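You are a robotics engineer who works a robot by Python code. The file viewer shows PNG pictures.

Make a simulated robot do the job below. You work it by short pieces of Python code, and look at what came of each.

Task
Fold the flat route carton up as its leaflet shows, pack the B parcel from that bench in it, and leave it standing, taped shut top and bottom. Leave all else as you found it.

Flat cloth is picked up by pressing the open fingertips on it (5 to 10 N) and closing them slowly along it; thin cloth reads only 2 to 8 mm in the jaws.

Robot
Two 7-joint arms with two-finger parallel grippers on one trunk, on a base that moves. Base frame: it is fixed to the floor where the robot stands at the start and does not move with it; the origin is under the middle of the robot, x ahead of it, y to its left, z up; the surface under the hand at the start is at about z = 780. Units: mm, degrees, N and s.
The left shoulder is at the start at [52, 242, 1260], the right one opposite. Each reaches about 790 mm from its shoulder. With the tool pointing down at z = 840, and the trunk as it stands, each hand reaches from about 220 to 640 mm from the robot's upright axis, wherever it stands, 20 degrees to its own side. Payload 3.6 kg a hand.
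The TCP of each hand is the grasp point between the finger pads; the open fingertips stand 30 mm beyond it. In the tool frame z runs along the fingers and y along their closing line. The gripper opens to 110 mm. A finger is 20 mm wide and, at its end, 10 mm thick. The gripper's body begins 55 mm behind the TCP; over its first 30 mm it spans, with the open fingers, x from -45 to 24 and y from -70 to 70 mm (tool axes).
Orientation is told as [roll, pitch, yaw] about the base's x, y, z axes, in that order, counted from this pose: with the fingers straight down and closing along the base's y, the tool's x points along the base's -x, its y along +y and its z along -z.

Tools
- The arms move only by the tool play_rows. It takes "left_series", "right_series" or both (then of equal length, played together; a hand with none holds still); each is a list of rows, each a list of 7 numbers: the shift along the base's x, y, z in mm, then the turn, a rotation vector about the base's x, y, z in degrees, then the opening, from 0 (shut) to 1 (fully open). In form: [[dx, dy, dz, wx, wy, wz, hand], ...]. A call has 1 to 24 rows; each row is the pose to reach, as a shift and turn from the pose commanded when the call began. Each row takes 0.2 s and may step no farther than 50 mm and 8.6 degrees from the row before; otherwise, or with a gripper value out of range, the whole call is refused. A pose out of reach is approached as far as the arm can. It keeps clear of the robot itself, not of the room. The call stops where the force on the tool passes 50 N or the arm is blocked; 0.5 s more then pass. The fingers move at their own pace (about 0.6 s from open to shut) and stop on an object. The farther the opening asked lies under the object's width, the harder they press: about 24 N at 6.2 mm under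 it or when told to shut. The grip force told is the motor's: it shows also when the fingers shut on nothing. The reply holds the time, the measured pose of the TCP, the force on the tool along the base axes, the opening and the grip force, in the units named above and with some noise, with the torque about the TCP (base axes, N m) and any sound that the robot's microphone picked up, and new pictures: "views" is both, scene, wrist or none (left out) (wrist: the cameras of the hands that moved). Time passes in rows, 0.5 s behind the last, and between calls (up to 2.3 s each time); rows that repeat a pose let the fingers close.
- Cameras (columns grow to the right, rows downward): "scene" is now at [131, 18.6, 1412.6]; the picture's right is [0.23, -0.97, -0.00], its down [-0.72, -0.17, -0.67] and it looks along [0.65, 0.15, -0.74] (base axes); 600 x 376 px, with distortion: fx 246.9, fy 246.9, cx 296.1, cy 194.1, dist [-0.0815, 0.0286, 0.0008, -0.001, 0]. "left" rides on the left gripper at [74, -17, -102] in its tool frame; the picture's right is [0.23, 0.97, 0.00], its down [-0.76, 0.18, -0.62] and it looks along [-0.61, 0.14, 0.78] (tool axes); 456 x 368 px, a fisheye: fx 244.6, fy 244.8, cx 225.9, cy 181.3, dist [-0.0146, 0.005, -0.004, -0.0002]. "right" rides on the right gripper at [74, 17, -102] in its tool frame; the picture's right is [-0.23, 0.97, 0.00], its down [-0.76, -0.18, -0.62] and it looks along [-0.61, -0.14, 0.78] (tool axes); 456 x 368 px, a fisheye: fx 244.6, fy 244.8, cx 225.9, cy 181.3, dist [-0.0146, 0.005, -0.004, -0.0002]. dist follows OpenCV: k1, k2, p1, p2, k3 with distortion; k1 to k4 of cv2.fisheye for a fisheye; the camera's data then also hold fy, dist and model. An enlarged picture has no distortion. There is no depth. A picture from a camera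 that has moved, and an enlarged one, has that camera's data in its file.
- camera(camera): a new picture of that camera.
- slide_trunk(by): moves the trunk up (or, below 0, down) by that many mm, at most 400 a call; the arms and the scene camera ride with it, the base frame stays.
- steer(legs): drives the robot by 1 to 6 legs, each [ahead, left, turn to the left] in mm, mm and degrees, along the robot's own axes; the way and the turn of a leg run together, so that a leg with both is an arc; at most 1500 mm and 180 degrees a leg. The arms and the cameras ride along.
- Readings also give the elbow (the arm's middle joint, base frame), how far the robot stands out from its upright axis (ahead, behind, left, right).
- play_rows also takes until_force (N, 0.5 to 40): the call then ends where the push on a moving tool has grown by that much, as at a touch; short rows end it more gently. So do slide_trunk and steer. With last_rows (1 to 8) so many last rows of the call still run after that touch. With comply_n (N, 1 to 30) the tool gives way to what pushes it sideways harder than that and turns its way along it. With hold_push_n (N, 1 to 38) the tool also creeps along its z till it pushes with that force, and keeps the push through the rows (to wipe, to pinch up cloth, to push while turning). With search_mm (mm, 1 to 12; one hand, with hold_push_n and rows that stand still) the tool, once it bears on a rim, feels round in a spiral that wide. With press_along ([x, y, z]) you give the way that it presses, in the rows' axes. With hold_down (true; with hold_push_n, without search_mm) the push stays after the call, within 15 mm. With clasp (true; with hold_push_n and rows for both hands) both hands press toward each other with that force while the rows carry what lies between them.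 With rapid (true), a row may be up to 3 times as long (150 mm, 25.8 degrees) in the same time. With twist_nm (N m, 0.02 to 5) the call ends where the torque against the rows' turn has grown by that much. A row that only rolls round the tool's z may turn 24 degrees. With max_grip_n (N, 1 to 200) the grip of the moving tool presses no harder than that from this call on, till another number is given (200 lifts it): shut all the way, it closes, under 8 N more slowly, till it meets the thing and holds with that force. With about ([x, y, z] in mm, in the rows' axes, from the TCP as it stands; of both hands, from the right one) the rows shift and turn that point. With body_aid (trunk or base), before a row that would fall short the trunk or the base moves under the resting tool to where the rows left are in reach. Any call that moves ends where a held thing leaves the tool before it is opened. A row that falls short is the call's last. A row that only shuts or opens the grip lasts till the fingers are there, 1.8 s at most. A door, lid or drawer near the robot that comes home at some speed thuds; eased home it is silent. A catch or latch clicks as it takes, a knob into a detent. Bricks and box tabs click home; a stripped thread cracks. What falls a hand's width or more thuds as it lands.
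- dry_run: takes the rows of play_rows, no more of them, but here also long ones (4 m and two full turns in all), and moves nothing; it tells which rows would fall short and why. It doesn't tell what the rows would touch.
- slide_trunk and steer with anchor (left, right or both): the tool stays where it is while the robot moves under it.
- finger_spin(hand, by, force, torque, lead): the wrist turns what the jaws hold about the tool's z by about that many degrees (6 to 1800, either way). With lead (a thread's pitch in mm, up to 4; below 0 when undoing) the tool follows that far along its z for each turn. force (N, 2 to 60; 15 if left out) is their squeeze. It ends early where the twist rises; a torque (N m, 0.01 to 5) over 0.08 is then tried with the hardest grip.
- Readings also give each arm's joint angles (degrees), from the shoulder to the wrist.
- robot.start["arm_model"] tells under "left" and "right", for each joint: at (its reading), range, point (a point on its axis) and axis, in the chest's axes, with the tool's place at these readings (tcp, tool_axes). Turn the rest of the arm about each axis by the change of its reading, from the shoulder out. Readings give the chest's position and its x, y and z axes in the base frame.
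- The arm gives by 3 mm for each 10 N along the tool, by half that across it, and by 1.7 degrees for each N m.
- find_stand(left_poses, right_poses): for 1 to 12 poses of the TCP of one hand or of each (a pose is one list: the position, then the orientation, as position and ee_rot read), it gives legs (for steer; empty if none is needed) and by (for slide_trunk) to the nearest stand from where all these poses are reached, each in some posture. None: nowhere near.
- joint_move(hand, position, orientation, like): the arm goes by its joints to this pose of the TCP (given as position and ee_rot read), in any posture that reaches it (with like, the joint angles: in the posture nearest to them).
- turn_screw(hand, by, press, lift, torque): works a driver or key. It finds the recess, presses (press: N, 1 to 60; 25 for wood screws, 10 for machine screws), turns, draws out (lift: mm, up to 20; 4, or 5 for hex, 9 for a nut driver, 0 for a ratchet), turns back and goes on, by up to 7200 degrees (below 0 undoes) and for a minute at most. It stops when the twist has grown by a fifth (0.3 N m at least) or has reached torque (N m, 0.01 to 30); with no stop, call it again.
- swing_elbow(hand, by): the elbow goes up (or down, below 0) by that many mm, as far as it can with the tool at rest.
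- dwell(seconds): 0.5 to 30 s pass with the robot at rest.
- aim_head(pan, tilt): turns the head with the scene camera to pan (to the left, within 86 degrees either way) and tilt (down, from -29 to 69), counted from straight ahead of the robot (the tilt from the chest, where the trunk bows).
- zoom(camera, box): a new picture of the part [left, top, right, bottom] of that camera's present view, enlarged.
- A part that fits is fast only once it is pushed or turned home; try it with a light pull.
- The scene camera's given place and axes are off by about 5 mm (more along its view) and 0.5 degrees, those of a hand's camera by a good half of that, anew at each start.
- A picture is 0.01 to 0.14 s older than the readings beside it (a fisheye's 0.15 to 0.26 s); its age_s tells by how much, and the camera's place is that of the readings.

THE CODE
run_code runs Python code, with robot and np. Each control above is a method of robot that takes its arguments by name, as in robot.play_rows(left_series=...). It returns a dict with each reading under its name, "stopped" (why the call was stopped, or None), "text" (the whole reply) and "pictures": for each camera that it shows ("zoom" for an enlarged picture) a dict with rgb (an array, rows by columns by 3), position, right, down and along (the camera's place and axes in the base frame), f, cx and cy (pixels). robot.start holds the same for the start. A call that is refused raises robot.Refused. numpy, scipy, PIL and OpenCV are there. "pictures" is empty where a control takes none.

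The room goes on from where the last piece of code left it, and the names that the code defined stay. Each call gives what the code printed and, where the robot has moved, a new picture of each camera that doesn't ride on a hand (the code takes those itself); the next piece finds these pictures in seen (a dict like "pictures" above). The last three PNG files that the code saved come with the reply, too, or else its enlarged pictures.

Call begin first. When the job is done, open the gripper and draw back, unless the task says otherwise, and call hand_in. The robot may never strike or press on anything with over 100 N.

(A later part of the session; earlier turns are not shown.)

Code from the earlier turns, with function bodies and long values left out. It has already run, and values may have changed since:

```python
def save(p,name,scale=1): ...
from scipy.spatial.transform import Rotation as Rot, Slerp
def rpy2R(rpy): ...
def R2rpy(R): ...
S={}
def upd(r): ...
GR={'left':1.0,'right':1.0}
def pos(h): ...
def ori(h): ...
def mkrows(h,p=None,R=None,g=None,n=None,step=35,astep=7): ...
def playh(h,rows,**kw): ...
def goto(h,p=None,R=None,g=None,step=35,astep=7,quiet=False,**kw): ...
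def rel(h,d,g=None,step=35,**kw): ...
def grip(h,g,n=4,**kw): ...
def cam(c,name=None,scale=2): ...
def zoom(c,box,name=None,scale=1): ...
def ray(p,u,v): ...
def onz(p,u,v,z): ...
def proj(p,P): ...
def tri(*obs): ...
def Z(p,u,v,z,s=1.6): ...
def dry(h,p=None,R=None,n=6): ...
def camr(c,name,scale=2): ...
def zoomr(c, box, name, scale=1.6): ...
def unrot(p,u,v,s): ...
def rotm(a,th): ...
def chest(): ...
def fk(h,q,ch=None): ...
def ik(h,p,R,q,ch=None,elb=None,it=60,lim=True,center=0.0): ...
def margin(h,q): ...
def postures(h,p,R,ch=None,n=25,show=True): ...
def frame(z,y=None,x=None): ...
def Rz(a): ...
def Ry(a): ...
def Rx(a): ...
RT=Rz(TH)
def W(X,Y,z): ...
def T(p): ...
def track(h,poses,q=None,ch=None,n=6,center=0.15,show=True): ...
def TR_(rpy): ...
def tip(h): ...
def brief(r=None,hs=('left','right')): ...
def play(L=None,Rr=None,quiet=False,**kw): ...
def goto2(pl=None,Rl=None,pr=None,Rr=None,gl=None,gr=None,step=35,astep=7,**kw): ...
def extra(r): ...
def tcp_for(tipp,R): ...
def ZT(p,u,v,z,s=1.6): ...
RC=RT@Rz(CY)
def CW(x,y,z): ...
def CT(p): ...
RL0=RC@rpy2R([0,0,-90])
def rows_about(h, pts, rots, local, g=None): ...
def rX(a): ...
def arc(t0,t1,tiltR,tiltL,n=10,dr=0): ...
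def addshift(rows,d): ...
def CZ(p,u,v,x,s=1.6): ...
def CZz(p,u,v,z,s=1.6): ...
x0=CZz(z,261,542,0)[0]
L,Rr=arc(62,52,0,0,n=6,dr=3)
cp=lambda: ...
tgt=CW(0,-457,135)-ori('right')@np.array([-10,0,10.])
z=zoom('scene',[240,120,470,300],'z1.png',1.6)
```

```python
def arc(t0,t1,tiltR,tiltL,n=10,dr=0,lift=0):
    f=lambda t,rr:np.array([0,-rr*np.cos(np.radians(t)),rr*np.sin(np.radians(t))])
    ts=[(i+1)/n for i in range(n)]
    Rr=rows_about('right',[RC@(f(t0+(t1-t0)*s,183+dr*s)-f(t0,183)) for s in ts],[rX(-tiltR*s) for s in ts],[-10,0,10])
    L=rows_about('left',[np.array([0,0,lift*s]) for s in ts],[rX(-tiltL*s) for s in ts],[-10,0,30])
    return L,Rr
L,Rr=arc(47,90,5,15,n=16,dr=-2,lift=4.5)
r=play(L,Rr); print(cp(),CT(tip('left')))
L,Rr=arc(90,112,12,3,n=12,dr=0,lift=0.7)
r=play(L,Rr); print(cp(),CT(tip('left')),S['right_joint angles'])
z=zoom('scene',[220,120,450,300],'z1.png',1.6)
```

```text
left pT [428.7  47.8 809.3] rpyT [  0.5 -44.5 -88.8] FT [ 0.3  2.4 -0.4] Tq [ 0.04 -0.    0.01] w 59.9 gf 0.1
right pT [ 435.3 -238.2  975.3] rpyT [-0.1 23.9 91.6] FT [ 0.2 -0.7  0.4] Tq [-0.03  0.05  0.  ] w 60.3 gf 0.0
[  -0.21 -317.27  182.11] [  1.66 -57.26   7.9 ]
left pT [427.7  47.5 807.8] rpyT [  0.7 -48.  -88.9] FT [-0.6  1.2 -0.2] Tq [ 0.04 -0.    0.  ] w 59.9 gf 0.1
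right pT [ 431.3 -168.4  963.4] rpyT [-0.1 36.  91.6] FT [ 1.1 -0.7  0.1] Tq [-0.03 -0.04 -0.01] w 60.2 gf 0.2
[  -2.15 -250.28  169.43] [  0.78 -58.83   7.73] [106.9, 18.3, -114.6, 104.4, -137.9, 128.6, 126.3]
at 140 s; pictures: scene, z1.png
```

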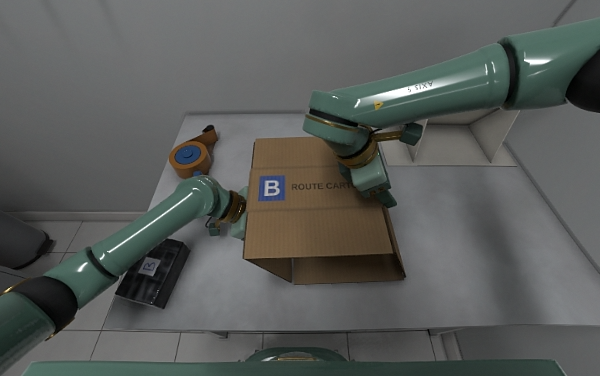

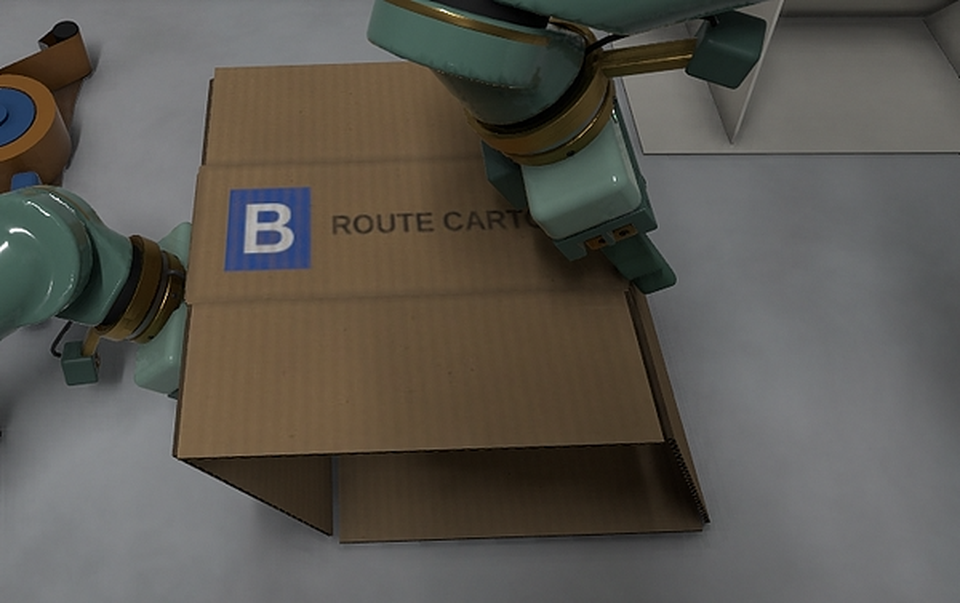

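```python
r=rel('left',RC@np.array([0,45,3]),step=5); brief(None,['right'])
z=zoom('scene',[220,120,450,300],'z1.png',1.6)
```

```text
left pT [426.6  91.  812.7] rpyT [  0.7 -48.  -88.9] FT [-0.9  0.1 -0.1] Tq [ 0.04 -0.01  0.03] w 59.9 gf 0.0
right pT [ 431.1 -168.5  963.5] rpyT [-0.1 35.9 91.8] FT [ 0.6 -0.8  0. ] Tq [ 0.02 -0.    0.01] w 60.2 gf 0.0
at 143 s; pictures: scene, z1.png
```

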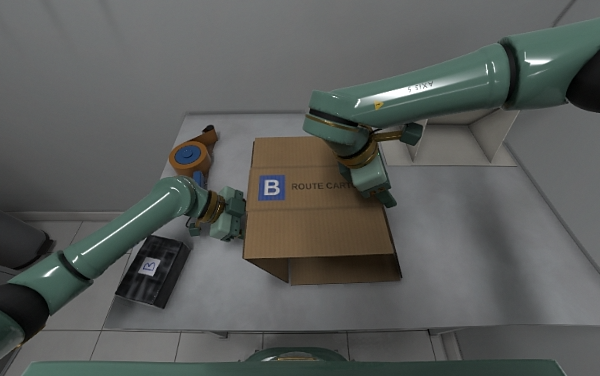

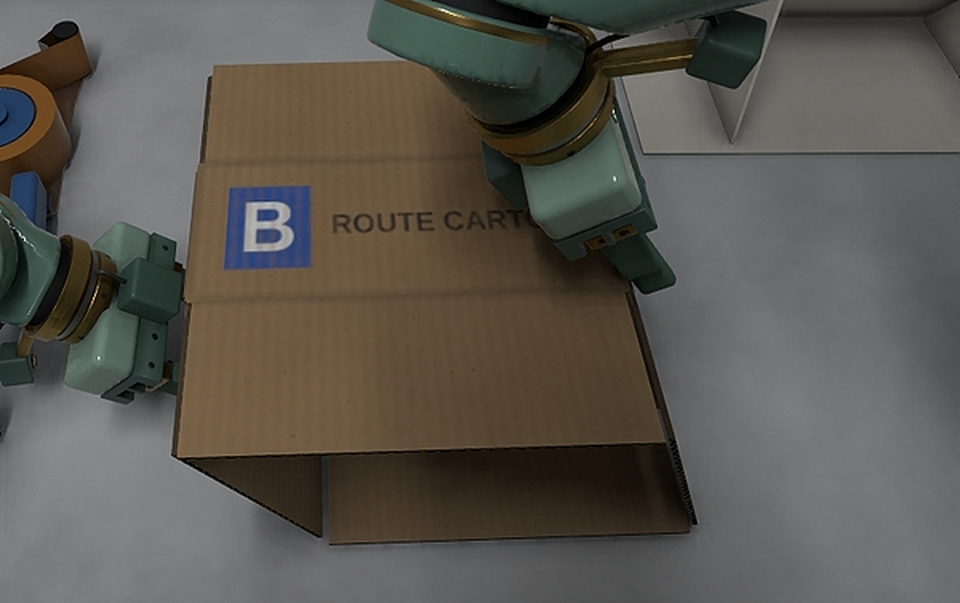

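```python
r=rel('left',-ori('left')[:,2]*60+[0,0,20],quiet=True)
r=goto('left',W(400,270,1000),TR_([0,-40,-80]),quiet=True)
print(CZz(z,330,546,0),CZz(z,690,533,0)); x0=CZz(z,330,546,0)[0]; print(CZ(z,180,458,x0),CZ(z,664,443,x0))
L,Rr=arc(110,124,6,0,n=10,dr=-1)
r=play(Rr=Rr); print(cp(),S['right_joint angles'])
z=zoom('scene',[200,120,430,300],'z1.png',1.6)
```

```text
[-140.2  -70.9    0. ] [-139.3 -316.7    0. ]
[-140.2    0.5  173.5] [-140.2 -241.1  174.2]
right pT [ 429.9 -125.9  941.7] rpyT [ 0.  42.3 91.5] FT [-0.7  0.3  0.3] Tq [ 0.03 -0.01 -0.01] w 60.2 gf 0.2
[  -2.3  -209.28  147.57] [104.2, 6.2, -117.9, 94.7, -137.8, 131.9, 126.5]
at 148 s; pictures: scene, z1.png
```

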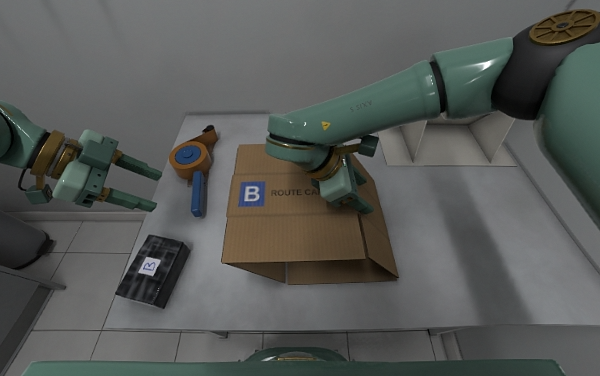

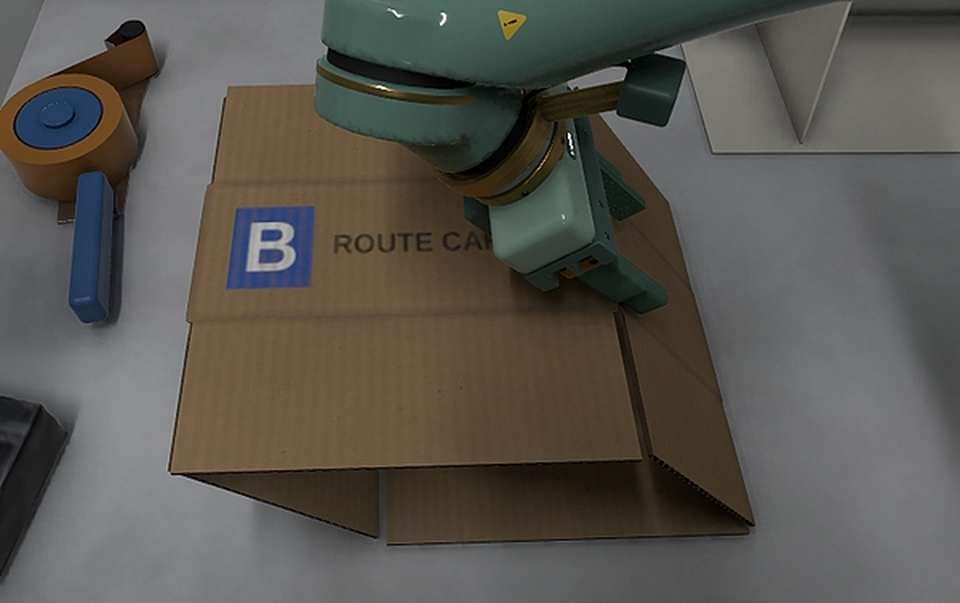

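```python
a_=CZz(z,387,546,0); x0=a_[0]; b_=CZ(z,173,474,x0); print(a_,CZz(z,749,534,0),b_,CZ(z,641,460,x0))
L,Rr=arc(124,85,-20,0,n=20,dr=8)
r=play(Rr=Rr); print(cp())
r=rel('right',RC@np.array([0,-25,25]),step=8)
z=zoom('scene',[220,120,450,300],'z1.png',1.6)
```

```text
[-139.3  -63.8    0. ] [-139.  -309.9    0. ] [-139.3   42.3  152.4] [-139.3 -200.4  152.2]
right pT [ 433.3 -249.6  980.4] rpyT [-0.2 22.1 91.8] FT [-0.4  0.6 -0.2] Tq [ 0.02 -0.01  0.01] w 60.2 gf 0.1
[  -2.59 -328.17  187.37]
right pT [ 434.5 -275.1 1004.7] rpyT [-0.2 22.2 91.8] FT [-0.2 -0.2  0.5] Tq [-0.03 -0.01 -0.02] w 60.2 gf 0.0
at 154 s; pictures: scene, z1.png
```

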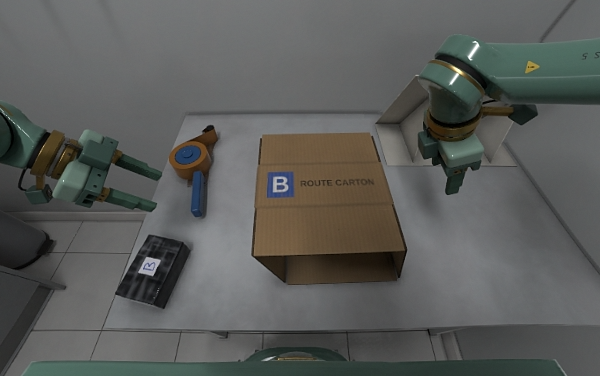

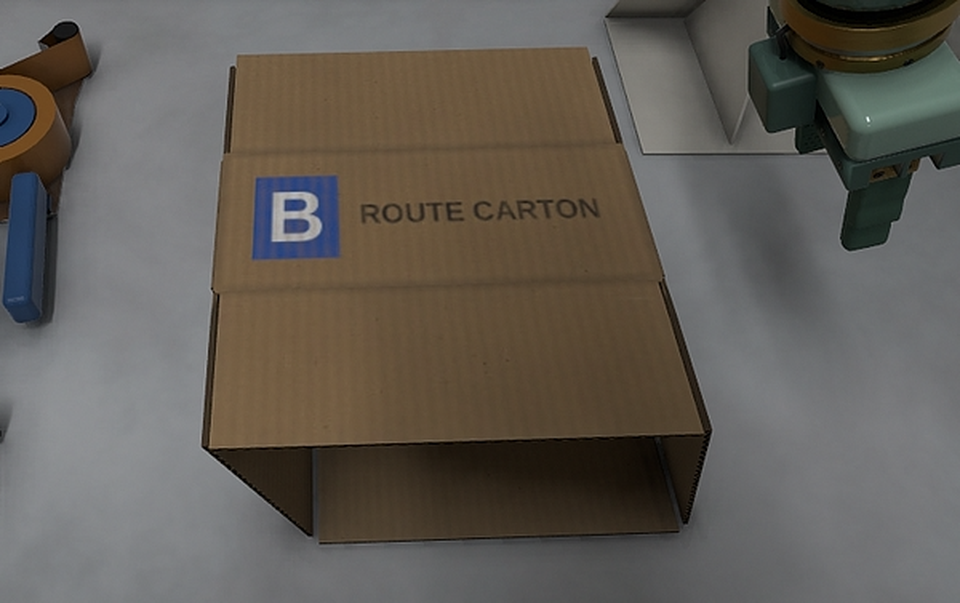

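```python
a_=CZz(z,319,545,0); x0=a_[0]; b_=CZ(z,210,449,x0); print(a_,CZz(z,679,532,0),b_,CZ(z,702,435,x0))
print(np.degrees(np.arctan2(b_[1]-a_[1],b_[2])))
r=upd(robot.dwell(seconds=10))
z=zoom('scene',[220,120,450,300],'z1.png',1.6)
```

```text
[-139.5  -63.5    0. ] [-138.5 -309.7    0. ] [-139.5  -15.5  182.3] [-139.5 -258.2  181.4]
14.751297774392949
at 164 s; pictures: scene, z1.png
```

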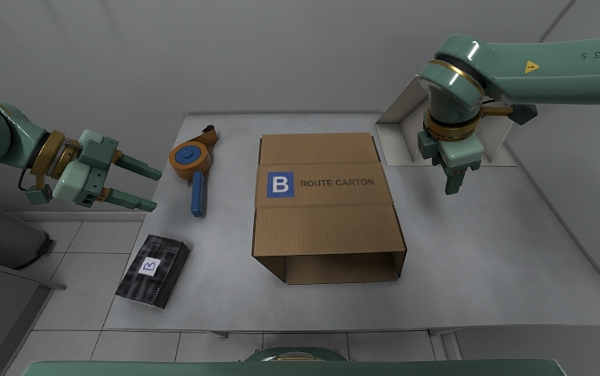

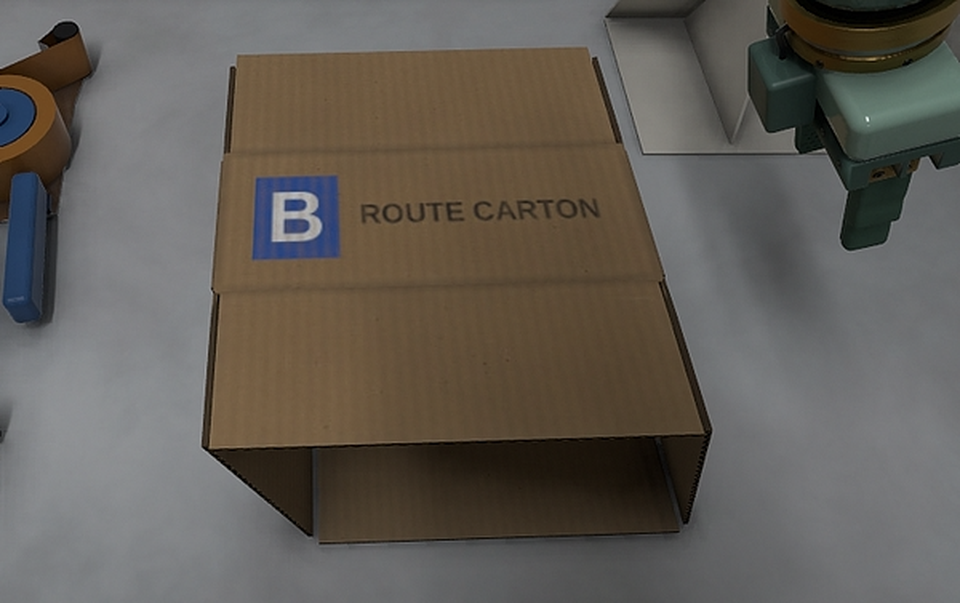

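```python
r=goto('right',W(400,-400,1060),TR_([0,0,90]),quiet=True)
RLb=rX(32)@RL0
lc=np.array([-10,0,10.])
cpl=lambda: CT(pos('left')+ori('left')@lc)
def lpose(th,rr=184): return CW(0,-59-rr*np.cos(np.radians(th)),3.6+rr*np.sin(np.radians(th)))-RLb@lc
q=track('left',[(lpose(112,200)+[0,0,40],RLb),(lpose(112),RLb),(lpose(90),RLb),(lpose(65),RLb)])
r=goto('left',lpose(112,200)+[0,0,40],RLb,quiet=True)
r=goto('left',lpose(112,186),RLb); print(cpl())
z=zoom('scene',[220,120,450,300],'z1.png',1.6)
```

```text
[ 117.   10. -114.  100.  147. -124.   38.] mg 17 err 0.0 elbT [ 365.  267. 1284.] wrT [ 428.    2. 1184.]
[ 110.    8. -115.   97.  139. -120.   38.] mg 25 err 0.0 elbT [ 375.  256. 1245.] wrT [ 429.   -4. 1129.]
[ 109.   -3. -113.   85.  145. -125.   39.] mg 19 err 0.0 elbT [ 372.  193. 1243.] wrT [ 431.  -72. 1142.]
[ 101.  -17. -109.   64.  146. -133.   41.] mg 6 err 0.0 elbT [ 356.  119. 1200.] wrT [ 433. -150. 1125.]
left pT [425.1  98.1 967.5] rpyT [ -0.4  32.2 -88.7] FT [ 0.2 -0.1 -0.3] Tq [-0.   -0.01  0.03] w 59.9 gf 0.2
[ -0.54  11.01 173.71]
at 169 s; pictures: scene, z1.png
```

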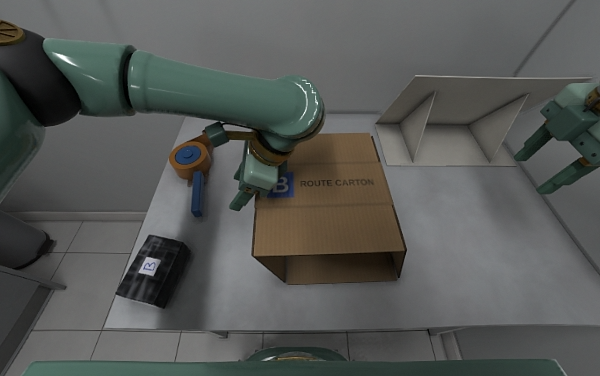

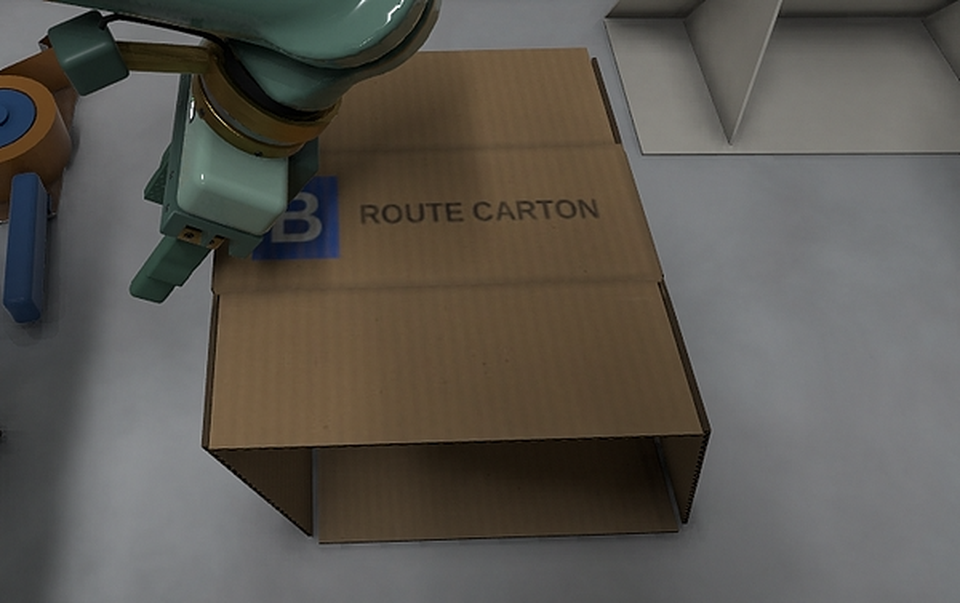

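```python
def path(h,poses,g=None,**kw):
    p0=pos(h);Ra=ori(h); rows=[]
    for k,(p,R) in enumerate(poses):
        w=np.zeros(3) if R is None else Rot.from_matrix(R@Ra.T).as_rotvec(degrees=True)
        rows.append([*(np.array(p)-p0),*w,GR[h] if g is None else g])
    return playh(h,rows,**kw)
r=path('left',[(lpose(t),None) for t in np.linspace(110,70,18)]); print(cpl())
zA=zoom('scene',[240,120,470,300],'z1.png',1.6)
r=path('left',[(lpose(t,184+(t-70)*0.2),None) for t in np.linspace(72,110,18)])
z=zoom('scene',[220,120,450,300],'z2.png',1.6)
```

```text
left pT [430.7 -34.3 971.1] rpyT [ -0.5  32.2 -88.7] FT [0.2 0.6 1.6] Tq [-0.02 -0.03 -0.01] w 59.9 gf 0.1
[   1.12 -121.56  177.31]
left pT [426.3  94.9 978.7] rpyT [ -0.4  32.  -88.7] FT [0.5 0.7 0.3] Tq [-0.01  0.    0.02] w 59.9 gf 0.0
at 177 s; pictures: scene, z1.png, z2.png
```

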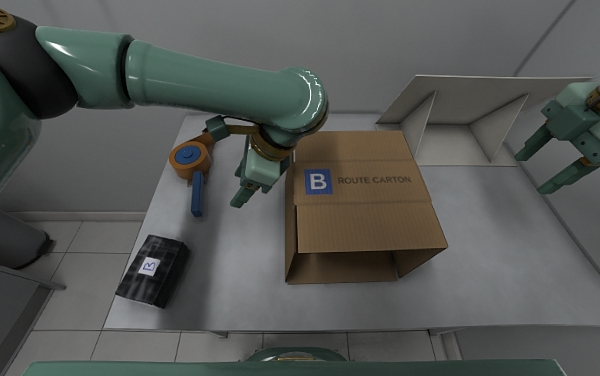

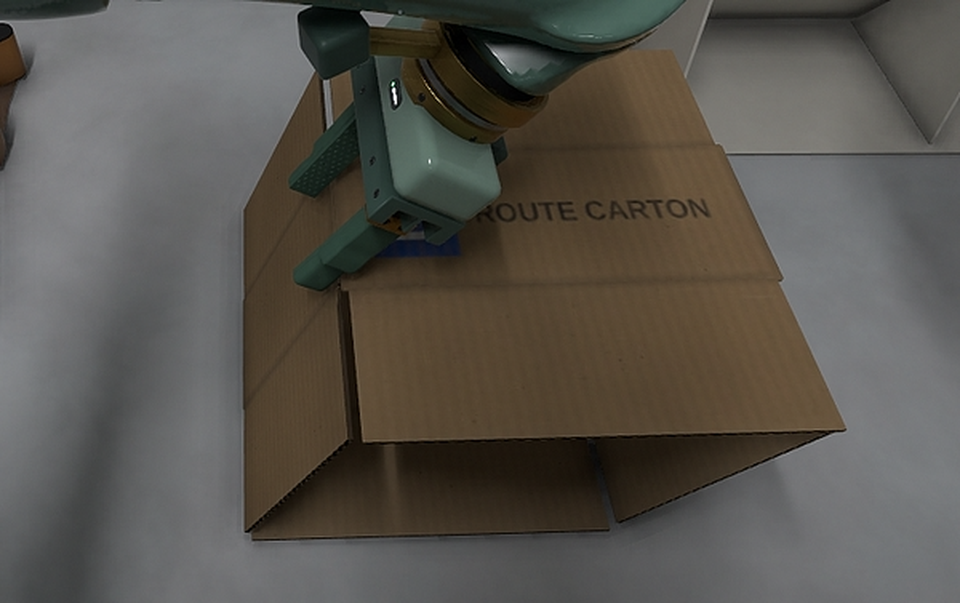

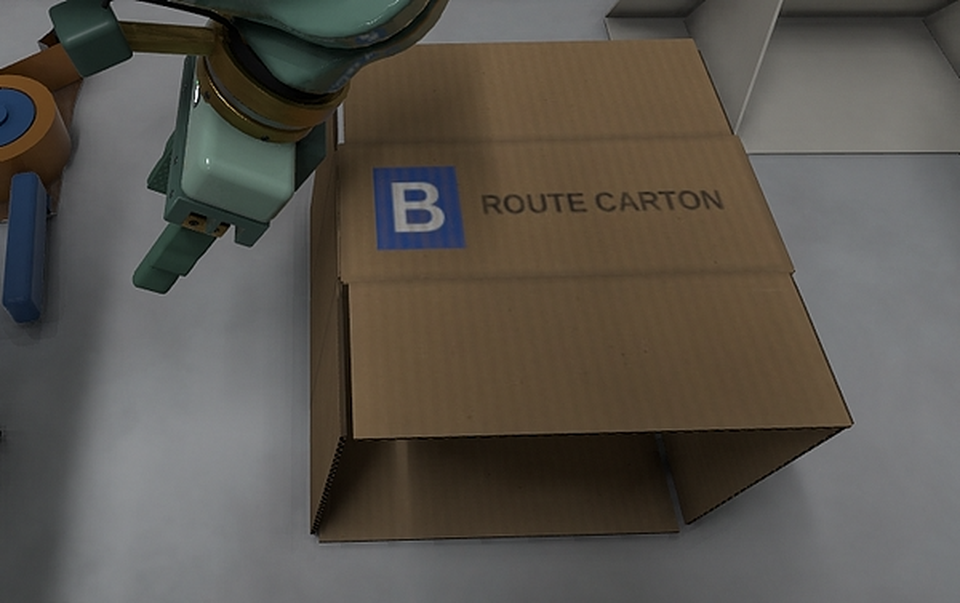

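```python
a_=CZz(z,319,544,0); x0=a_[0]; b_=CZ(z,354,439,x0); print(a_,CZz(z,679,533,0),b_,CZ(z,853,425,x0),np.degrees(np.arctan2(b_[1]-a_[1],b_[2])))
def clasp_pose(h,c,Rb,cone,phi,half,camside):
    # Rb: carton frame (y = clasp axis); phi: where the wrist leans: 0 front(-x), 90 top, 180 far
    s=1 if h=='left' else -1
    lean=np.array([-np.cos(np.radians(phi)),0,np.sin(np.radians(phi))])
    zt=-(np.array([0,s,0])*np.cos(np.radians(cone))+lean*np.sin(np.radians(cone)))
    R=Rb@frame(zt,x=camside*lean)
    tipc=np.array(c)+Rb[:,1]*s*(half+10*np.sin(np.radians(cone)))
    return tipc-R[:,2]*30,R
cB=CW(0,-200,92)
for h in('left','right'):
  for cs in(1,-1):
    print(h,cs)
    p_,R_=clasp_pose(h,cB,RC,35,0,128,cs)
    for o in postures(h,p_,R_,n=12,show=False)[:2]:
        print(' start',np.round(o[0]))
        q=track(h,[clasp_pose(h,cB+[0,0,80],RC,35,45,128,cs),clasp_pose(h,W(450,-50,920),RT,35,90,128,cs),clasp_pose(h,W(450,-50,920),RT,35,180,128,cs)],q=o[0])
print(S['left_joint angles'],S['right_joint angles'])
```

```text
[-138.7  -63.8    0. ] [-139.1 -309.6    0. ] [-138.7  -86.1  188. ] [-138.7 -331.2  187. ] -6.764646677012937
left 1
 start [  27.   43.  -68.  108. -107.  -19. -119.]
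[  19.   31.  -31.  129. -145.   62.  -82.] mg 15 err 0.0 elbT [145. 384. 929.] wrT [ 333.  195. 1041.]
[  45.   45.  -47.  105. -101.   72.  -75.] mg 39 err 0.0 elbT [ 225.  445. 1020.] wrT [ 450.  264. 1046.]
[ 65.  23. -78.  43. -72. 129. -69.] mg 35 err 0.0 elbT [ 321.  333. 1039.] wrT [576. 264. 920.]
 start [ -3.  18. -24. 108. 106. -30.  11.]
[ 14.  21. -23. 129.  72. -73. 127.] mg 15 err 0.0 elbT [124. 341. 904.] wrT [ 333.  195. 1041.]
[ 41.  42. -40. 105. 118. -79. 149.] mg 23 err 0.0 elbT [ 219.  432. 1001.] wrT [ 450.  264. 1046.]
[  71.    2.  -35.    3.  163. -163.  171.] mg 1 err 174.4 elbT [ 356.  231. 1075.] wrT [609. 247. 935.]
left -1
 start [ 34.  44. -78. 108. -96. -26.  57.]
[ 75.  52. -97. 129.  18. -26.  12.] mg 15 err 0.0 elbT [ 261.  468. 1107.] wrT [ 333.  195. 1041.]
[ 115.   40. -143.  105.    4.   30.   53.] mg 4 err 1.6 elbT [ 313.  425. 1244.] wrT [ 450.  264. 1046.]
[  74.   23. -103.   43.  -50.  125.  105.] mg 39 err 0.0 elbT [ 337.  333. 1068.] wrT [576. 264. 920.]
 start [  5.  30. -38. 108. -57.  13. -19.]
[ 72.  53. -94. 129.  22. -26.   7.] mg 15 err 0.0 elbT [ 257.  468. 1099.] wrT [ 333.  195. 1041.]
[ 115.   40. -143.  105.    4.   30.   53.] mg 4 err 3.5 elbT [ 314.  425. 1244.] wrT [ 450.  264. 1046.]
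[  74.   23. -103.   43.  -50.  125.  105.] mg 39 err 0.0 elbT [ 337.  333. 1068.] wrT [576. 264. 920.]
right 1
 start [ 22.  68. -60.  95.   6.  52. 106.]
[ 125.   79. -146.  115.   -6.   31.  171.] mg 1 err 58.8 elbT [ 144. -548. 1208.] wrT [ 366. -428. 1067.]
[ 140.   44. -146.  117.   24.   44.  171.] mg 1 err 430.8 elbT [ 255. -452. 1335.] wrT [ 428. -270. 1189.]
[ 103.   15. -146.   62.  -25.  163.  171.] mg 1 err 366.1 elbT [ 372. -311. 1196.] wrT [ 580. -224. 1014.]
 start [  50.   70.  -96.   95. -127.  -59.  -58.]
[ 125.   79. -146.  114. -163.  -32.   21.] mg 1 err 58.9 elbT [ 142. -549. 1207.] wrT [ 365. -429. 1067.]
[ 118.   51. -146.  101. -163.  -45.   73.] mg 1 err 78.9 elbT [ 271. -477. 1245.] wrT [ 457. -356. 1059.]
[  82.   23. -139.   34.  -96. -153.  171.] mg 1 err 27.7 elbT [ 344. -348. 1094.] wrT [ 576. -364.  921.]
right -1
 start [ -6.  38.  -2.  95. -61.  62. -30.]
[  5.  73. -15. 114. -63.  45.  44.] mg 30 err 0.0 elbT [  89. -541. 1095.] wrT [ 352. -432. 1041.]
[ 46.  58. -49. 101. -85.  74.  89.] mg 43 err 0.0 elbT [ 194. -499. 1063.] wrT [ 450. -364. 1046.]
[ 71.  28. -94.  33. -79. 153.  83.] mg 11 err 0.0 elbT [ 323. -363. 1060.] wrT [ 576. -364.  920.]
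 start [  5.  60. -34.  95. -15.  50. -58.]
[ 40.  83. -58. 114. -38.  36.  30.] mg 30 err 0.0 elbT [ 112. -552. 1150.] wrT [ 352. -432. 1041.]
[ 61.  63. -70. 101. -72.  64.  87.] mg 43 err 0.0 elbT [ 206. -509. 1102.] wrT [ 450. -364. 1046.]
[ 72.  27. -97.  33. -76. 152.  83.] mg 12 err 0.0 elbT [ 324. -363. 1063.] wrT [ 576. -364.  920.]
[104.0, 10.2, -106.9, 97.1, 142.1, -133.7, 46.3] [120.5, 79.2, -104.5, 115.1, -122.0, 116.8, 86.6]
at 177 s; pictures: none, as the robot has not moved
```

```python
cB=CW(1.5,-197,93); CS={'left':1,'right':-1}
cps=lambda h,c,Rb,phi,half: clasp_pose(h,c,Rb,28,phi,half,CS[h])
for h,via in (('left',(W(400,170,1030),TR_([-20,0,-20]))),('right',(W(420,-340,1000),TR_([0,-40,90])))):
    print(h)
    q=track(h,[via,cps(h,cB+[0,0,50],RC,40,160),cps(h,cB,RC,25,160),cps(h,cB,RC,25,127),cps(h,cB+[0,0,90],RC,60,127),cps(h,W(450,-50,935),RT,115,127)])
```

```text
left
[100.  55. -89. 119. 134. -93.  70.] mg 25 err 0.0 elbT [ 270.  477. 1201.] wrT [ 422.  231. 1209.]
[ 46.  57. -72. 121.  75. -11. 110.] mg 23 err 0.0 elbT [ 194.  484. 1048.] wrT [344. 244. 989.]
[ 49.  54. -87. 112.  65.  12.  90.] mg 32 err 0.0 elbT [ 205.  474. 1040.] wrT [329. 243. 917.]
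[ 35.  47. -70. 112.  72.  -1.  82.] mg 32 err 0.0 elbT [183. 448. 993.] wrT [330. 210. 917.]
[ 36.  43. -45. 123.  87. -50. 137.] mg 21 err 0.0 elbT [200. 436. 991.] wrT [ 372.  211. 1052.]
[ 58.  45. -63.  92. 148. -75. 149.] mg 16 err 0.0 elbT [ 258.  443. 1054.] wrT [ 494.  276. 1029.]
right
[ 85.  80. -85. 103. -79.  83.  80.] mg 41 err 0.0 elbT [ 145. -547. 1179.] wrT [ 420. -462. 1146.]
[ 50.  80. -74. 100. -23.  51.  -1.] mg 44 err 0.0 elbT [ 127. -547. 1138.] wrT [ 365. -474.  989.]
[ 34.  73. -66.  92. -15.  54. -31.] mg 52 err 0.0 elbT [ 129. -535. 1094.] wrT [ 350. -474.  917.]
[ 32.  71. -63.  97. -15.  47. -28.] mg 47 err 0.0 elbT [ 130. -530. 1083.] wrT [ 349. -441.  917.]
[ 57.  79. -70. 107. -44.  53.  42.] mg 37 err 0.0 elbT [ 138. -546. 1145.] wrT [ 391. -440. 1052.]
[ 68.  57. -77.  87. -61.  82.  89.] mg 57 err 0.0 elbT [ 238. -490. 1102.] wrT [ 494. -376. 1029.]
at 177 s; pictures: none, as the robot has not moved
```

```python
cps=lambda h,c,Rb,phi,half: clasp_pose(h,c,Rb,25,phi,half,CS[h])
for cs in (1,-1):
 for h,via in (('left',(W(400,170,1030),TR_([0,-20,-90*cs]) if cs==-1 else TR_([0,-20,-90]))),('right',(W(420,-340,1000),TR_([0,-40,90])))):
    if h=='right' and cs==1: continue
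    CS[h]=cs
    if h=='left': via=(W(400,170,1030),TR_([-20,0,-20]) if cs==1 else TR_([0,-30,-90]))
    print(h,cs)
    q=track(h,[via,cps(h,cB+[0,0,50],RC,65,160),cps(h,cB,RC,65,160),cps(h,cB,RC,65,127),cps(h,cB+[0,0,90],RC,105,127),cps(h,W(430,-50,935),RT,155,127)])
```

```text
left 1
[100.  55. -89. 119. 134. -93.  70.] mg 25 err 0.0 elbT [ 270.  477. 1201.] wrT [ 422.  231. 1209.]
[ 53.  55. -72. 116. 113. -27. 107.] mg 28 err 0.0 elbT [ 215.  479. 1060.] wrT [ 383.  249. 1007.]
[ 39.  50. -61. 109. 113. -33. 100.] mg 35 err 0.0 elbT [ 192.  460. 1011.] wrT [383. 249. 957.]
[ 38.  44. -60. 109. 103. -34. 110.] mg 35 err 0.0 elbT [201. 438. 994.] wrT [384. 216. 957.]
[ 63.  46. -71. 106. 134. -51. 146.] mg 26 err 0.0 elbT [ 267.  444. 1068.] wrT [ 448.  218. 1053.]
[ 57.  40. -66.  78. 163. -93. 171.] mg 1 err 34.6 elbT [ 269.  418. 1037.] wrT [516. 281. 974.]
left -1
[ 84.  62. -74. 124. 126. -84.  -7.] mg 20 err 0.0 elbT [ 235.  501. 1161.] wrT [ 400.  265. 1195.]
[ 42.  52. -58. 116. 108. -36. -67.] mg 28 err 0.0 elbT [ 197.  470. 1028.] wrT [ 383.  249. 1007.]
[ 30.  45. -49. 109. 108. -42. -75.] mg 35 err 0.0 elbT [172. 445. 984.] wrT [383. 249. 957.]
[ 29.  39. -47. 109.  99. -45. -67.] mg 35 err 0.0 elbT [176. 417. 962.] wrT [384. 216. 957.]
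[ 46.  38. -47. 106. 124. -69. -20.] mg 38 err 0.0 elbT [ 241.  415. 1004.] wrT [ 448.  218. 1053.]
[  41.   29.  -34.   79.  156. -110.   17.] mg 8 err 0.0 elbT [241. 376. 974.] wrT [514. 281. 974.]
right -1
[ 85.  80. -85. 103. -79.  83.  80.] mg 41 err 0.0 elbT [ 145. -547. 1179.] wrT [ 420. -462. 1146.]
[ 56.  75. -74.  94. -42.  65.  31.] mg 50 err 0.0 elbT [ 150. -540. 1130.] wrT [ 405. -478. 1007.]
[ 48.  70. -70.  87. -43.  66.  25.] mg 57 err 0.0 elbT [ 158. -529. 1099.] wrT [ 405. -478.  957.]
[ 45.  68. -66.  92. -46.  60.  32.] mg 52 err 0.0 elbT [ 159. -525. 1089.] wrT [ 404. -445.  957.]
[ 64.  66. -70.  89. -60.  87.  75.] mg 55 err 0.0 elbT [ 196. -519. 1119.] wrT [ 467. -443. 1053.]
[ 65.  50. -79.  73. -58. 103. 106.] mg 61 err 0.0 elbT [ 257. -464. 1079.] wrT [ 514. -381.  974.]
at 177 s; pictures: none, as the robot has not moved
```

```python
CS={'left':-1,'right':-1}; PH=58
r=goto2(W(400,170,1030),TR_([0,-30,-90]),W(420,-370,1010),TR_([0,-40,90]),quiet=True)
a=cps('left',cB+[0,0,60],RC,PH,160);b=cps('right',cB+[0,0,60],RC,PH,160)
r=goto2(*a,*b,quiet=True)
a=cps('left',cB,RC,PH,150);b=cps('right',cB,RC,PH,150)
r=goto2(*a,*b,step=15,until_force=5)
print(S['left_joint angles'],S['right_joint angles'],T(S['left_elbow']),T(S['right_elbow']))
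pl=camr('left','l.png'); pr=camr('right','r.png')
```

```text
left pT [419.7  67.2 883.2] rpyT [  55.7  -50.2 -136.6] FT [ 0.4 -0.  -0.6] Tq [-0.02 -0.04  0.  ] w 59.9 gf 0.1
right pT [ 432.6 -294.5  883.6] rpyT [-56.3 -50.5 140.6] FT [-0.5 -0.5 -0.4] Tq [ 0.01 -0.03 -0.01] w 60.2 gf 0.1
[23.2, 40.9, -41.7, 111.1, 100.2, -43.6, -76.6] [72.5, 71.2, -104.2, 90.1, -21.3, 58.0, 7.0] [152.47 426.78 955.6 ] [ 178.75 -530.22 1132.9 ]
at 184 s; pictures: scene, l.png, r.png
```

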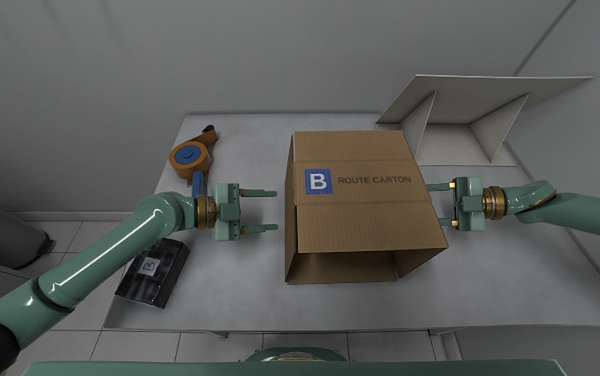

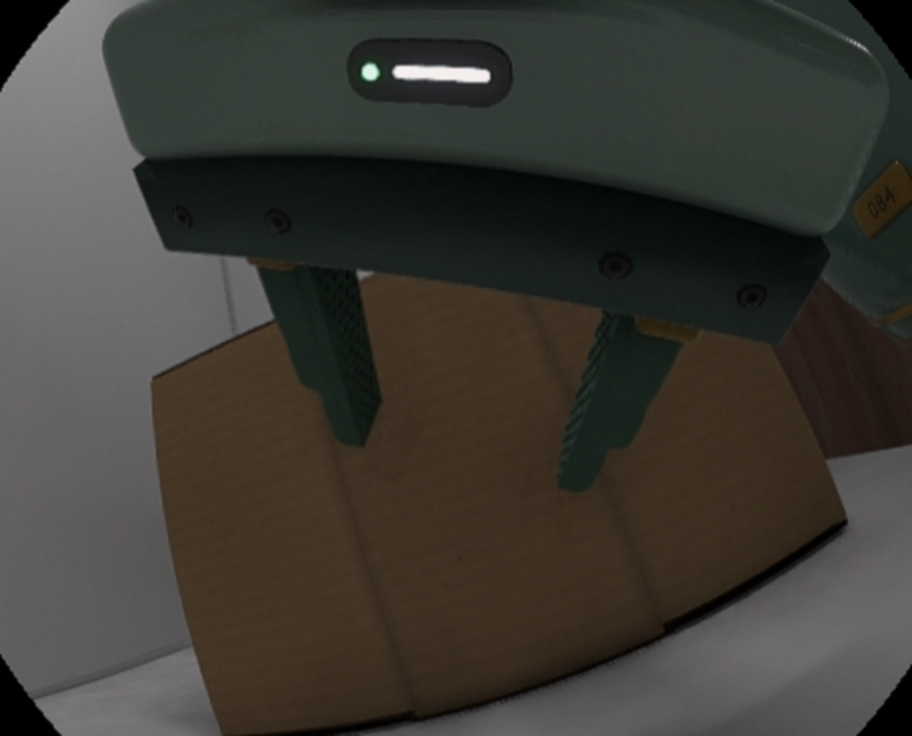

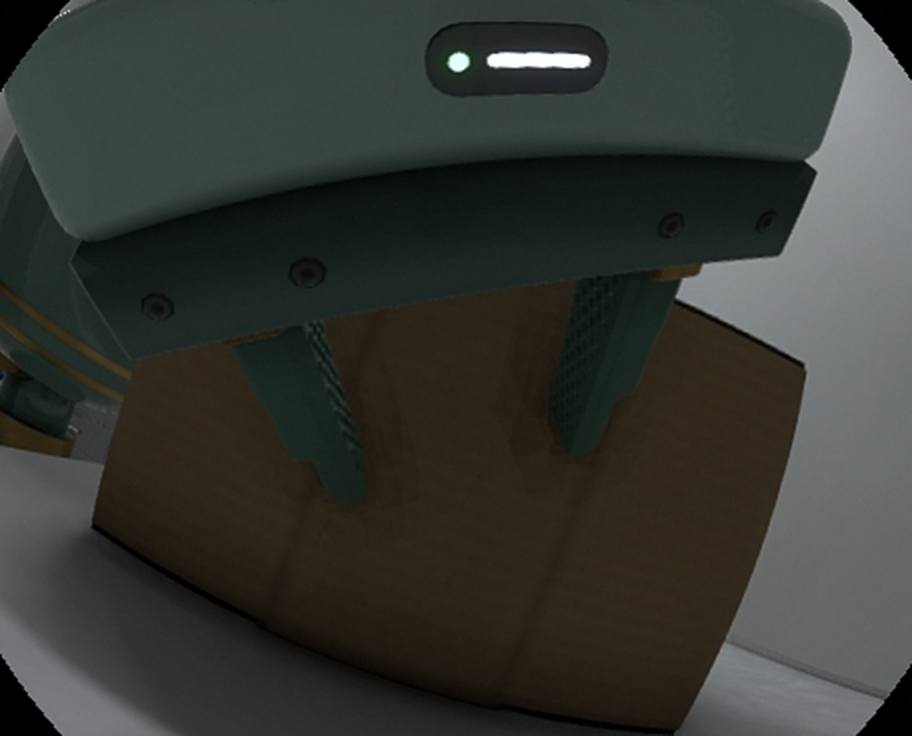

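```python
a=cps('left',cB,RC,PH,130);b=cps('right',cB,RC,PH,130)
r=goto2(*a,*b,step=3,until_force=3)
def clasp(shift,rot,n,about_w,f=6,pre=0):
    ab=[float(x) for x in (np.array(about_w)-pos('right'))]
    Ls=[[0,0,0,0,0,0,GR['left']]]*pre+[[*(np.array(shift)*(i+1)/n),*(np.array(rot)*(i+1)/n),GR['left']] for i in range(n)]
    Rs_=[q[:6]+[GR['right']] for q in Ls]
    return play(Ls,Rs_,hold_push_n=f,clasp=True,about=ab)
r=clasp([0,0,20],[0,0,0],5,cB,pre=8)
print(CT(tip('left')),CT(tip('right')))
z=zoom('scene',[220,110,480,300],'z1.png',1.6)
```

```text
left pT [423.   49.9 885.2] rpyT [  55.5  -50.2 -137. ] FT [0.6 2.5 1.2] Tq [ 0.06  0.03 -0.07] w 59.9 gf 0.1
right pT [ 431.  -274.3  884.5] rpyT [-55.7 -50.2 140. ] FT [ 0.1 -1.4  0. ] Tq [ 0.01  0.01 -0.08] w 60.3 gf 0.4
left pT [422.4  47.4 905.4] rpyT [  55.5  -50.1 -136.7] FT [ 0.6  6.8 -0.2] Tq [0.   0.04 0.07] w 60.0 gf 0.7
right pT [ 432.  -271.3  902.5] rpyT [-55.3 -50.  139.6] FT [ 0.9 -6.9 -0.1] Tq [-0.   -0.02 -0.04] w 60.4 gf 1.0
[  1.99 -63.63 114.5 ] [   2.28 -328.22  111.52]
at 189 s; pictures: scene, z1.png
```

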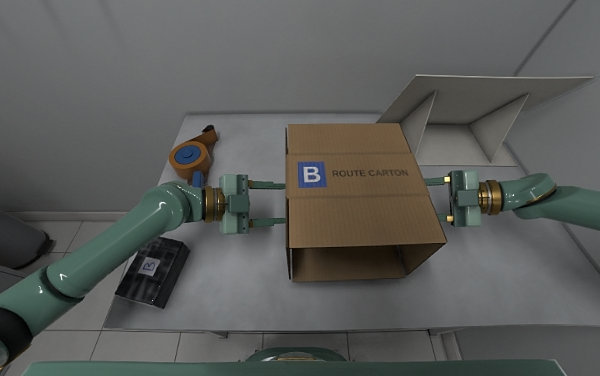

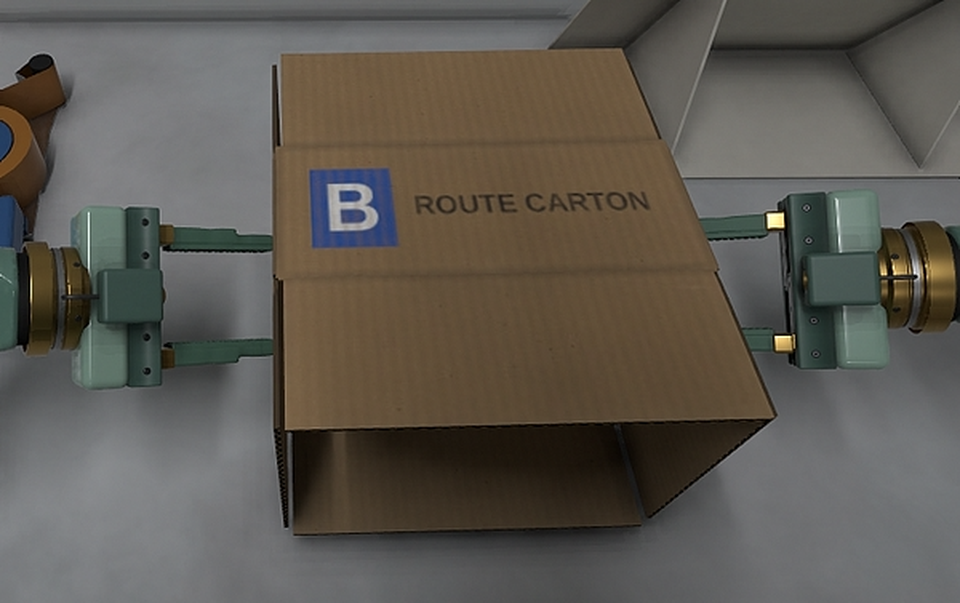

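```python
mid=lambda: (tip('left')+tip('right'))/2
r=clasp(RC@np.array([0,20,75.]),[0,0,0],8,mid())
r=clasp(RT@np.array([0,20,0.]),RC[:,1]*90,20,mid())
print(T(mid()),S['left_joint angles'],S['right_joint angles'],T(S['left_elbow']),T(S['right_elbow']))
```

```text
left pT [422.4  67.5 981.2] rpyT [  55.5  -50.1 -136.8] FT [ 0.2  6.6 -0.7] Tq [-0.02  0.04  0.05] w 60.0 gf 0.1
right pT [ 430.3 -253.2  977.2] rpyT [-55.5 -50.  139.6] FT [ 1.  -6.5 -0.2] Tq [-0.01 -0.01 -0.12] w 60.4 gf 0.3
left pT [441.9  88.  976. ] rpyT [-74.8 -29.  -27.5] FT [-0.5  4.9  0.2] Tq [-0.01  0.01 -0.08] w 59.9 gf 0.1
right pT [ 447.6 -232.8  977.3] rpyT [ 75.  -28.5  30.8] FT [ 0.2 -5.7 -0.8] Tq [-0.   -0.03  0.  ] w 60.3 gf 0.2
[433.92 -72.74 969.8 ] [56.0, 40.6, -58.7, 88.4, 160.2, -84.9, -0.8] [92.0, 52.0, -114.4, 75.3, -39.1, 101.2, 90.8] [ 262.9   424.59 1034.5 ] [ 278.18 -471.94 1159.5 ]
at 195 s; pictures: scene
```

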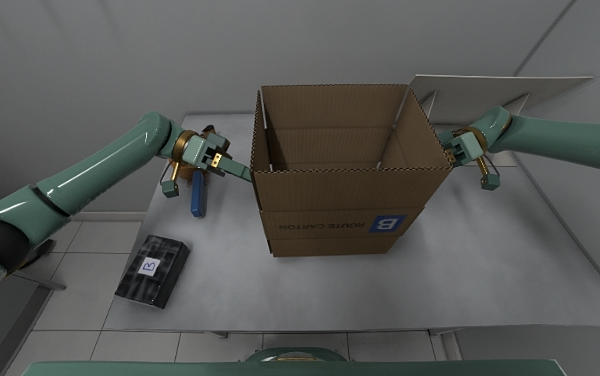

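```python
r=clasp(W(430,-45,930)-mid(),[0,0,-1.7],10,mid())
print(T(mid()))
z=zoom('scene',[220,60,460,280],'z1.png',1.6)
pl=camr('left','l.png'); pr=camr('right','r.png')
```

```text
left pT [440.9 115.6 936.6] rpyT [-75.2 -29.1 -28.6] FT [ 1.1  8.3 -0.8] Tq [ 0.02 -0.02  0.  ] w 60.1 gf 0.9
right pT [ 438.7 -204.4  936.5] rpyT [ 74.8 -28.6  29.3] FT [-0.4 -7.5 -0.9] Tq [-0.01 -0.05  0.05] w 60.3 gf 0.0
[429.03 -44.46 929.75]
at 198 s; pictures: scene, z1.png, l.png, r.png
```

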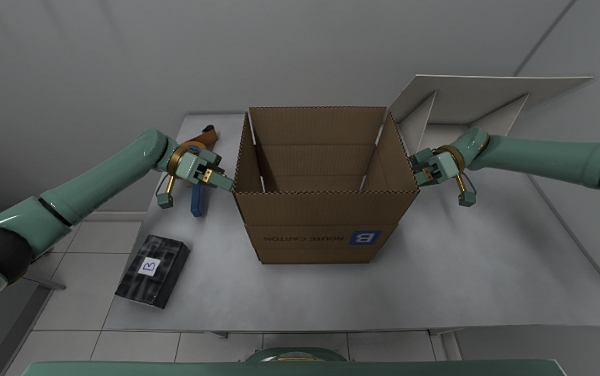

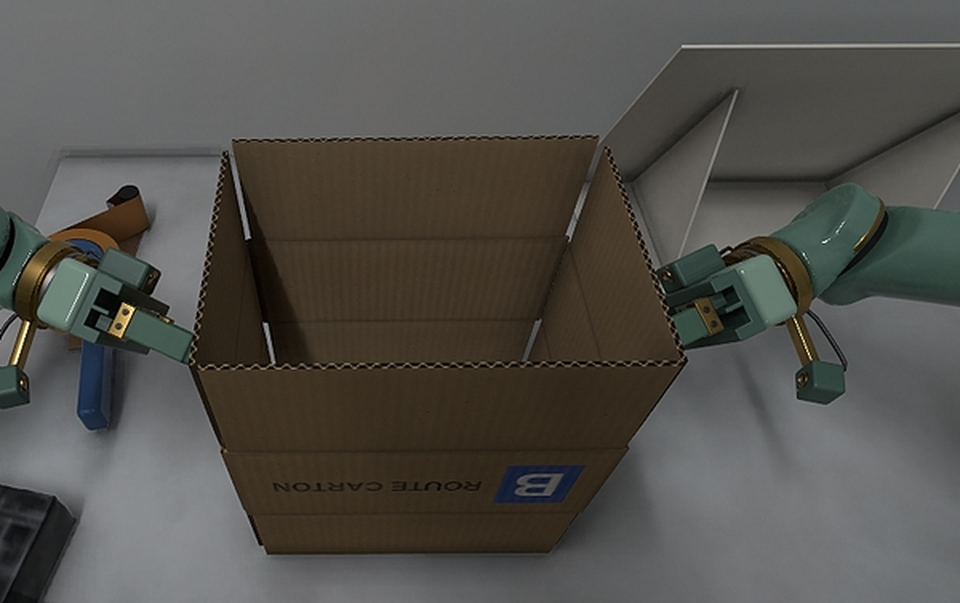

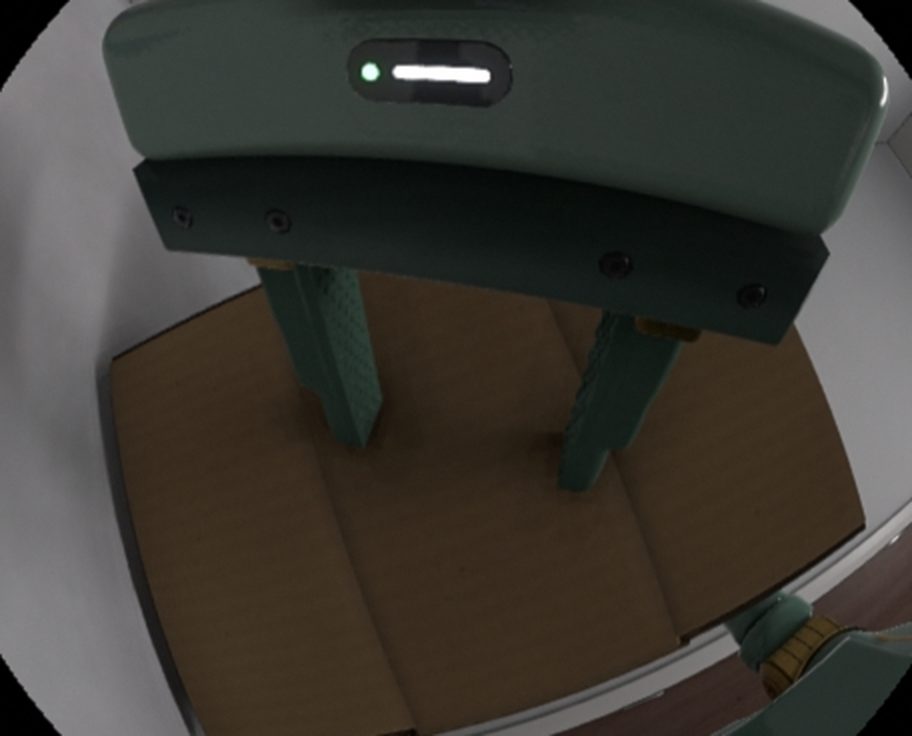

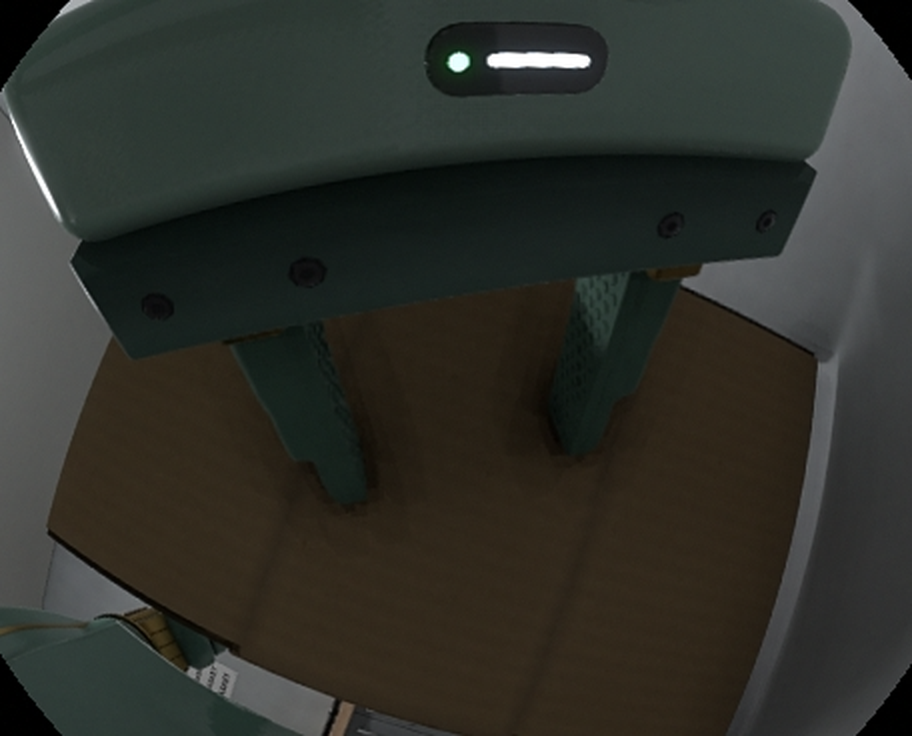

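```python
for i in range(5):
    rows=[[0,0,-2.2,0,0,0,0.55]]*4
    r=play(rows,rows,quiet=True)
    fl,fr=np.array(S['left_mean force']),np.array(S['right_mean force'])
    print(round(mid()[2],1),RT.T@fl,RT.T@fr)
    if fl[2]+fr[2]>0.8: break
```

```text
927.1 [-0.3   5.88 -0.28] [ 0.14 -6.34 -0.67]
926.0 [ 0.11  6.08 -0.69] [ 0.11 -5.72 -0.3 ]
924.0 [0.35 6.12 2.46] [-0.04 -6.09 -0.39]
at 200 s; pictures: scene
```

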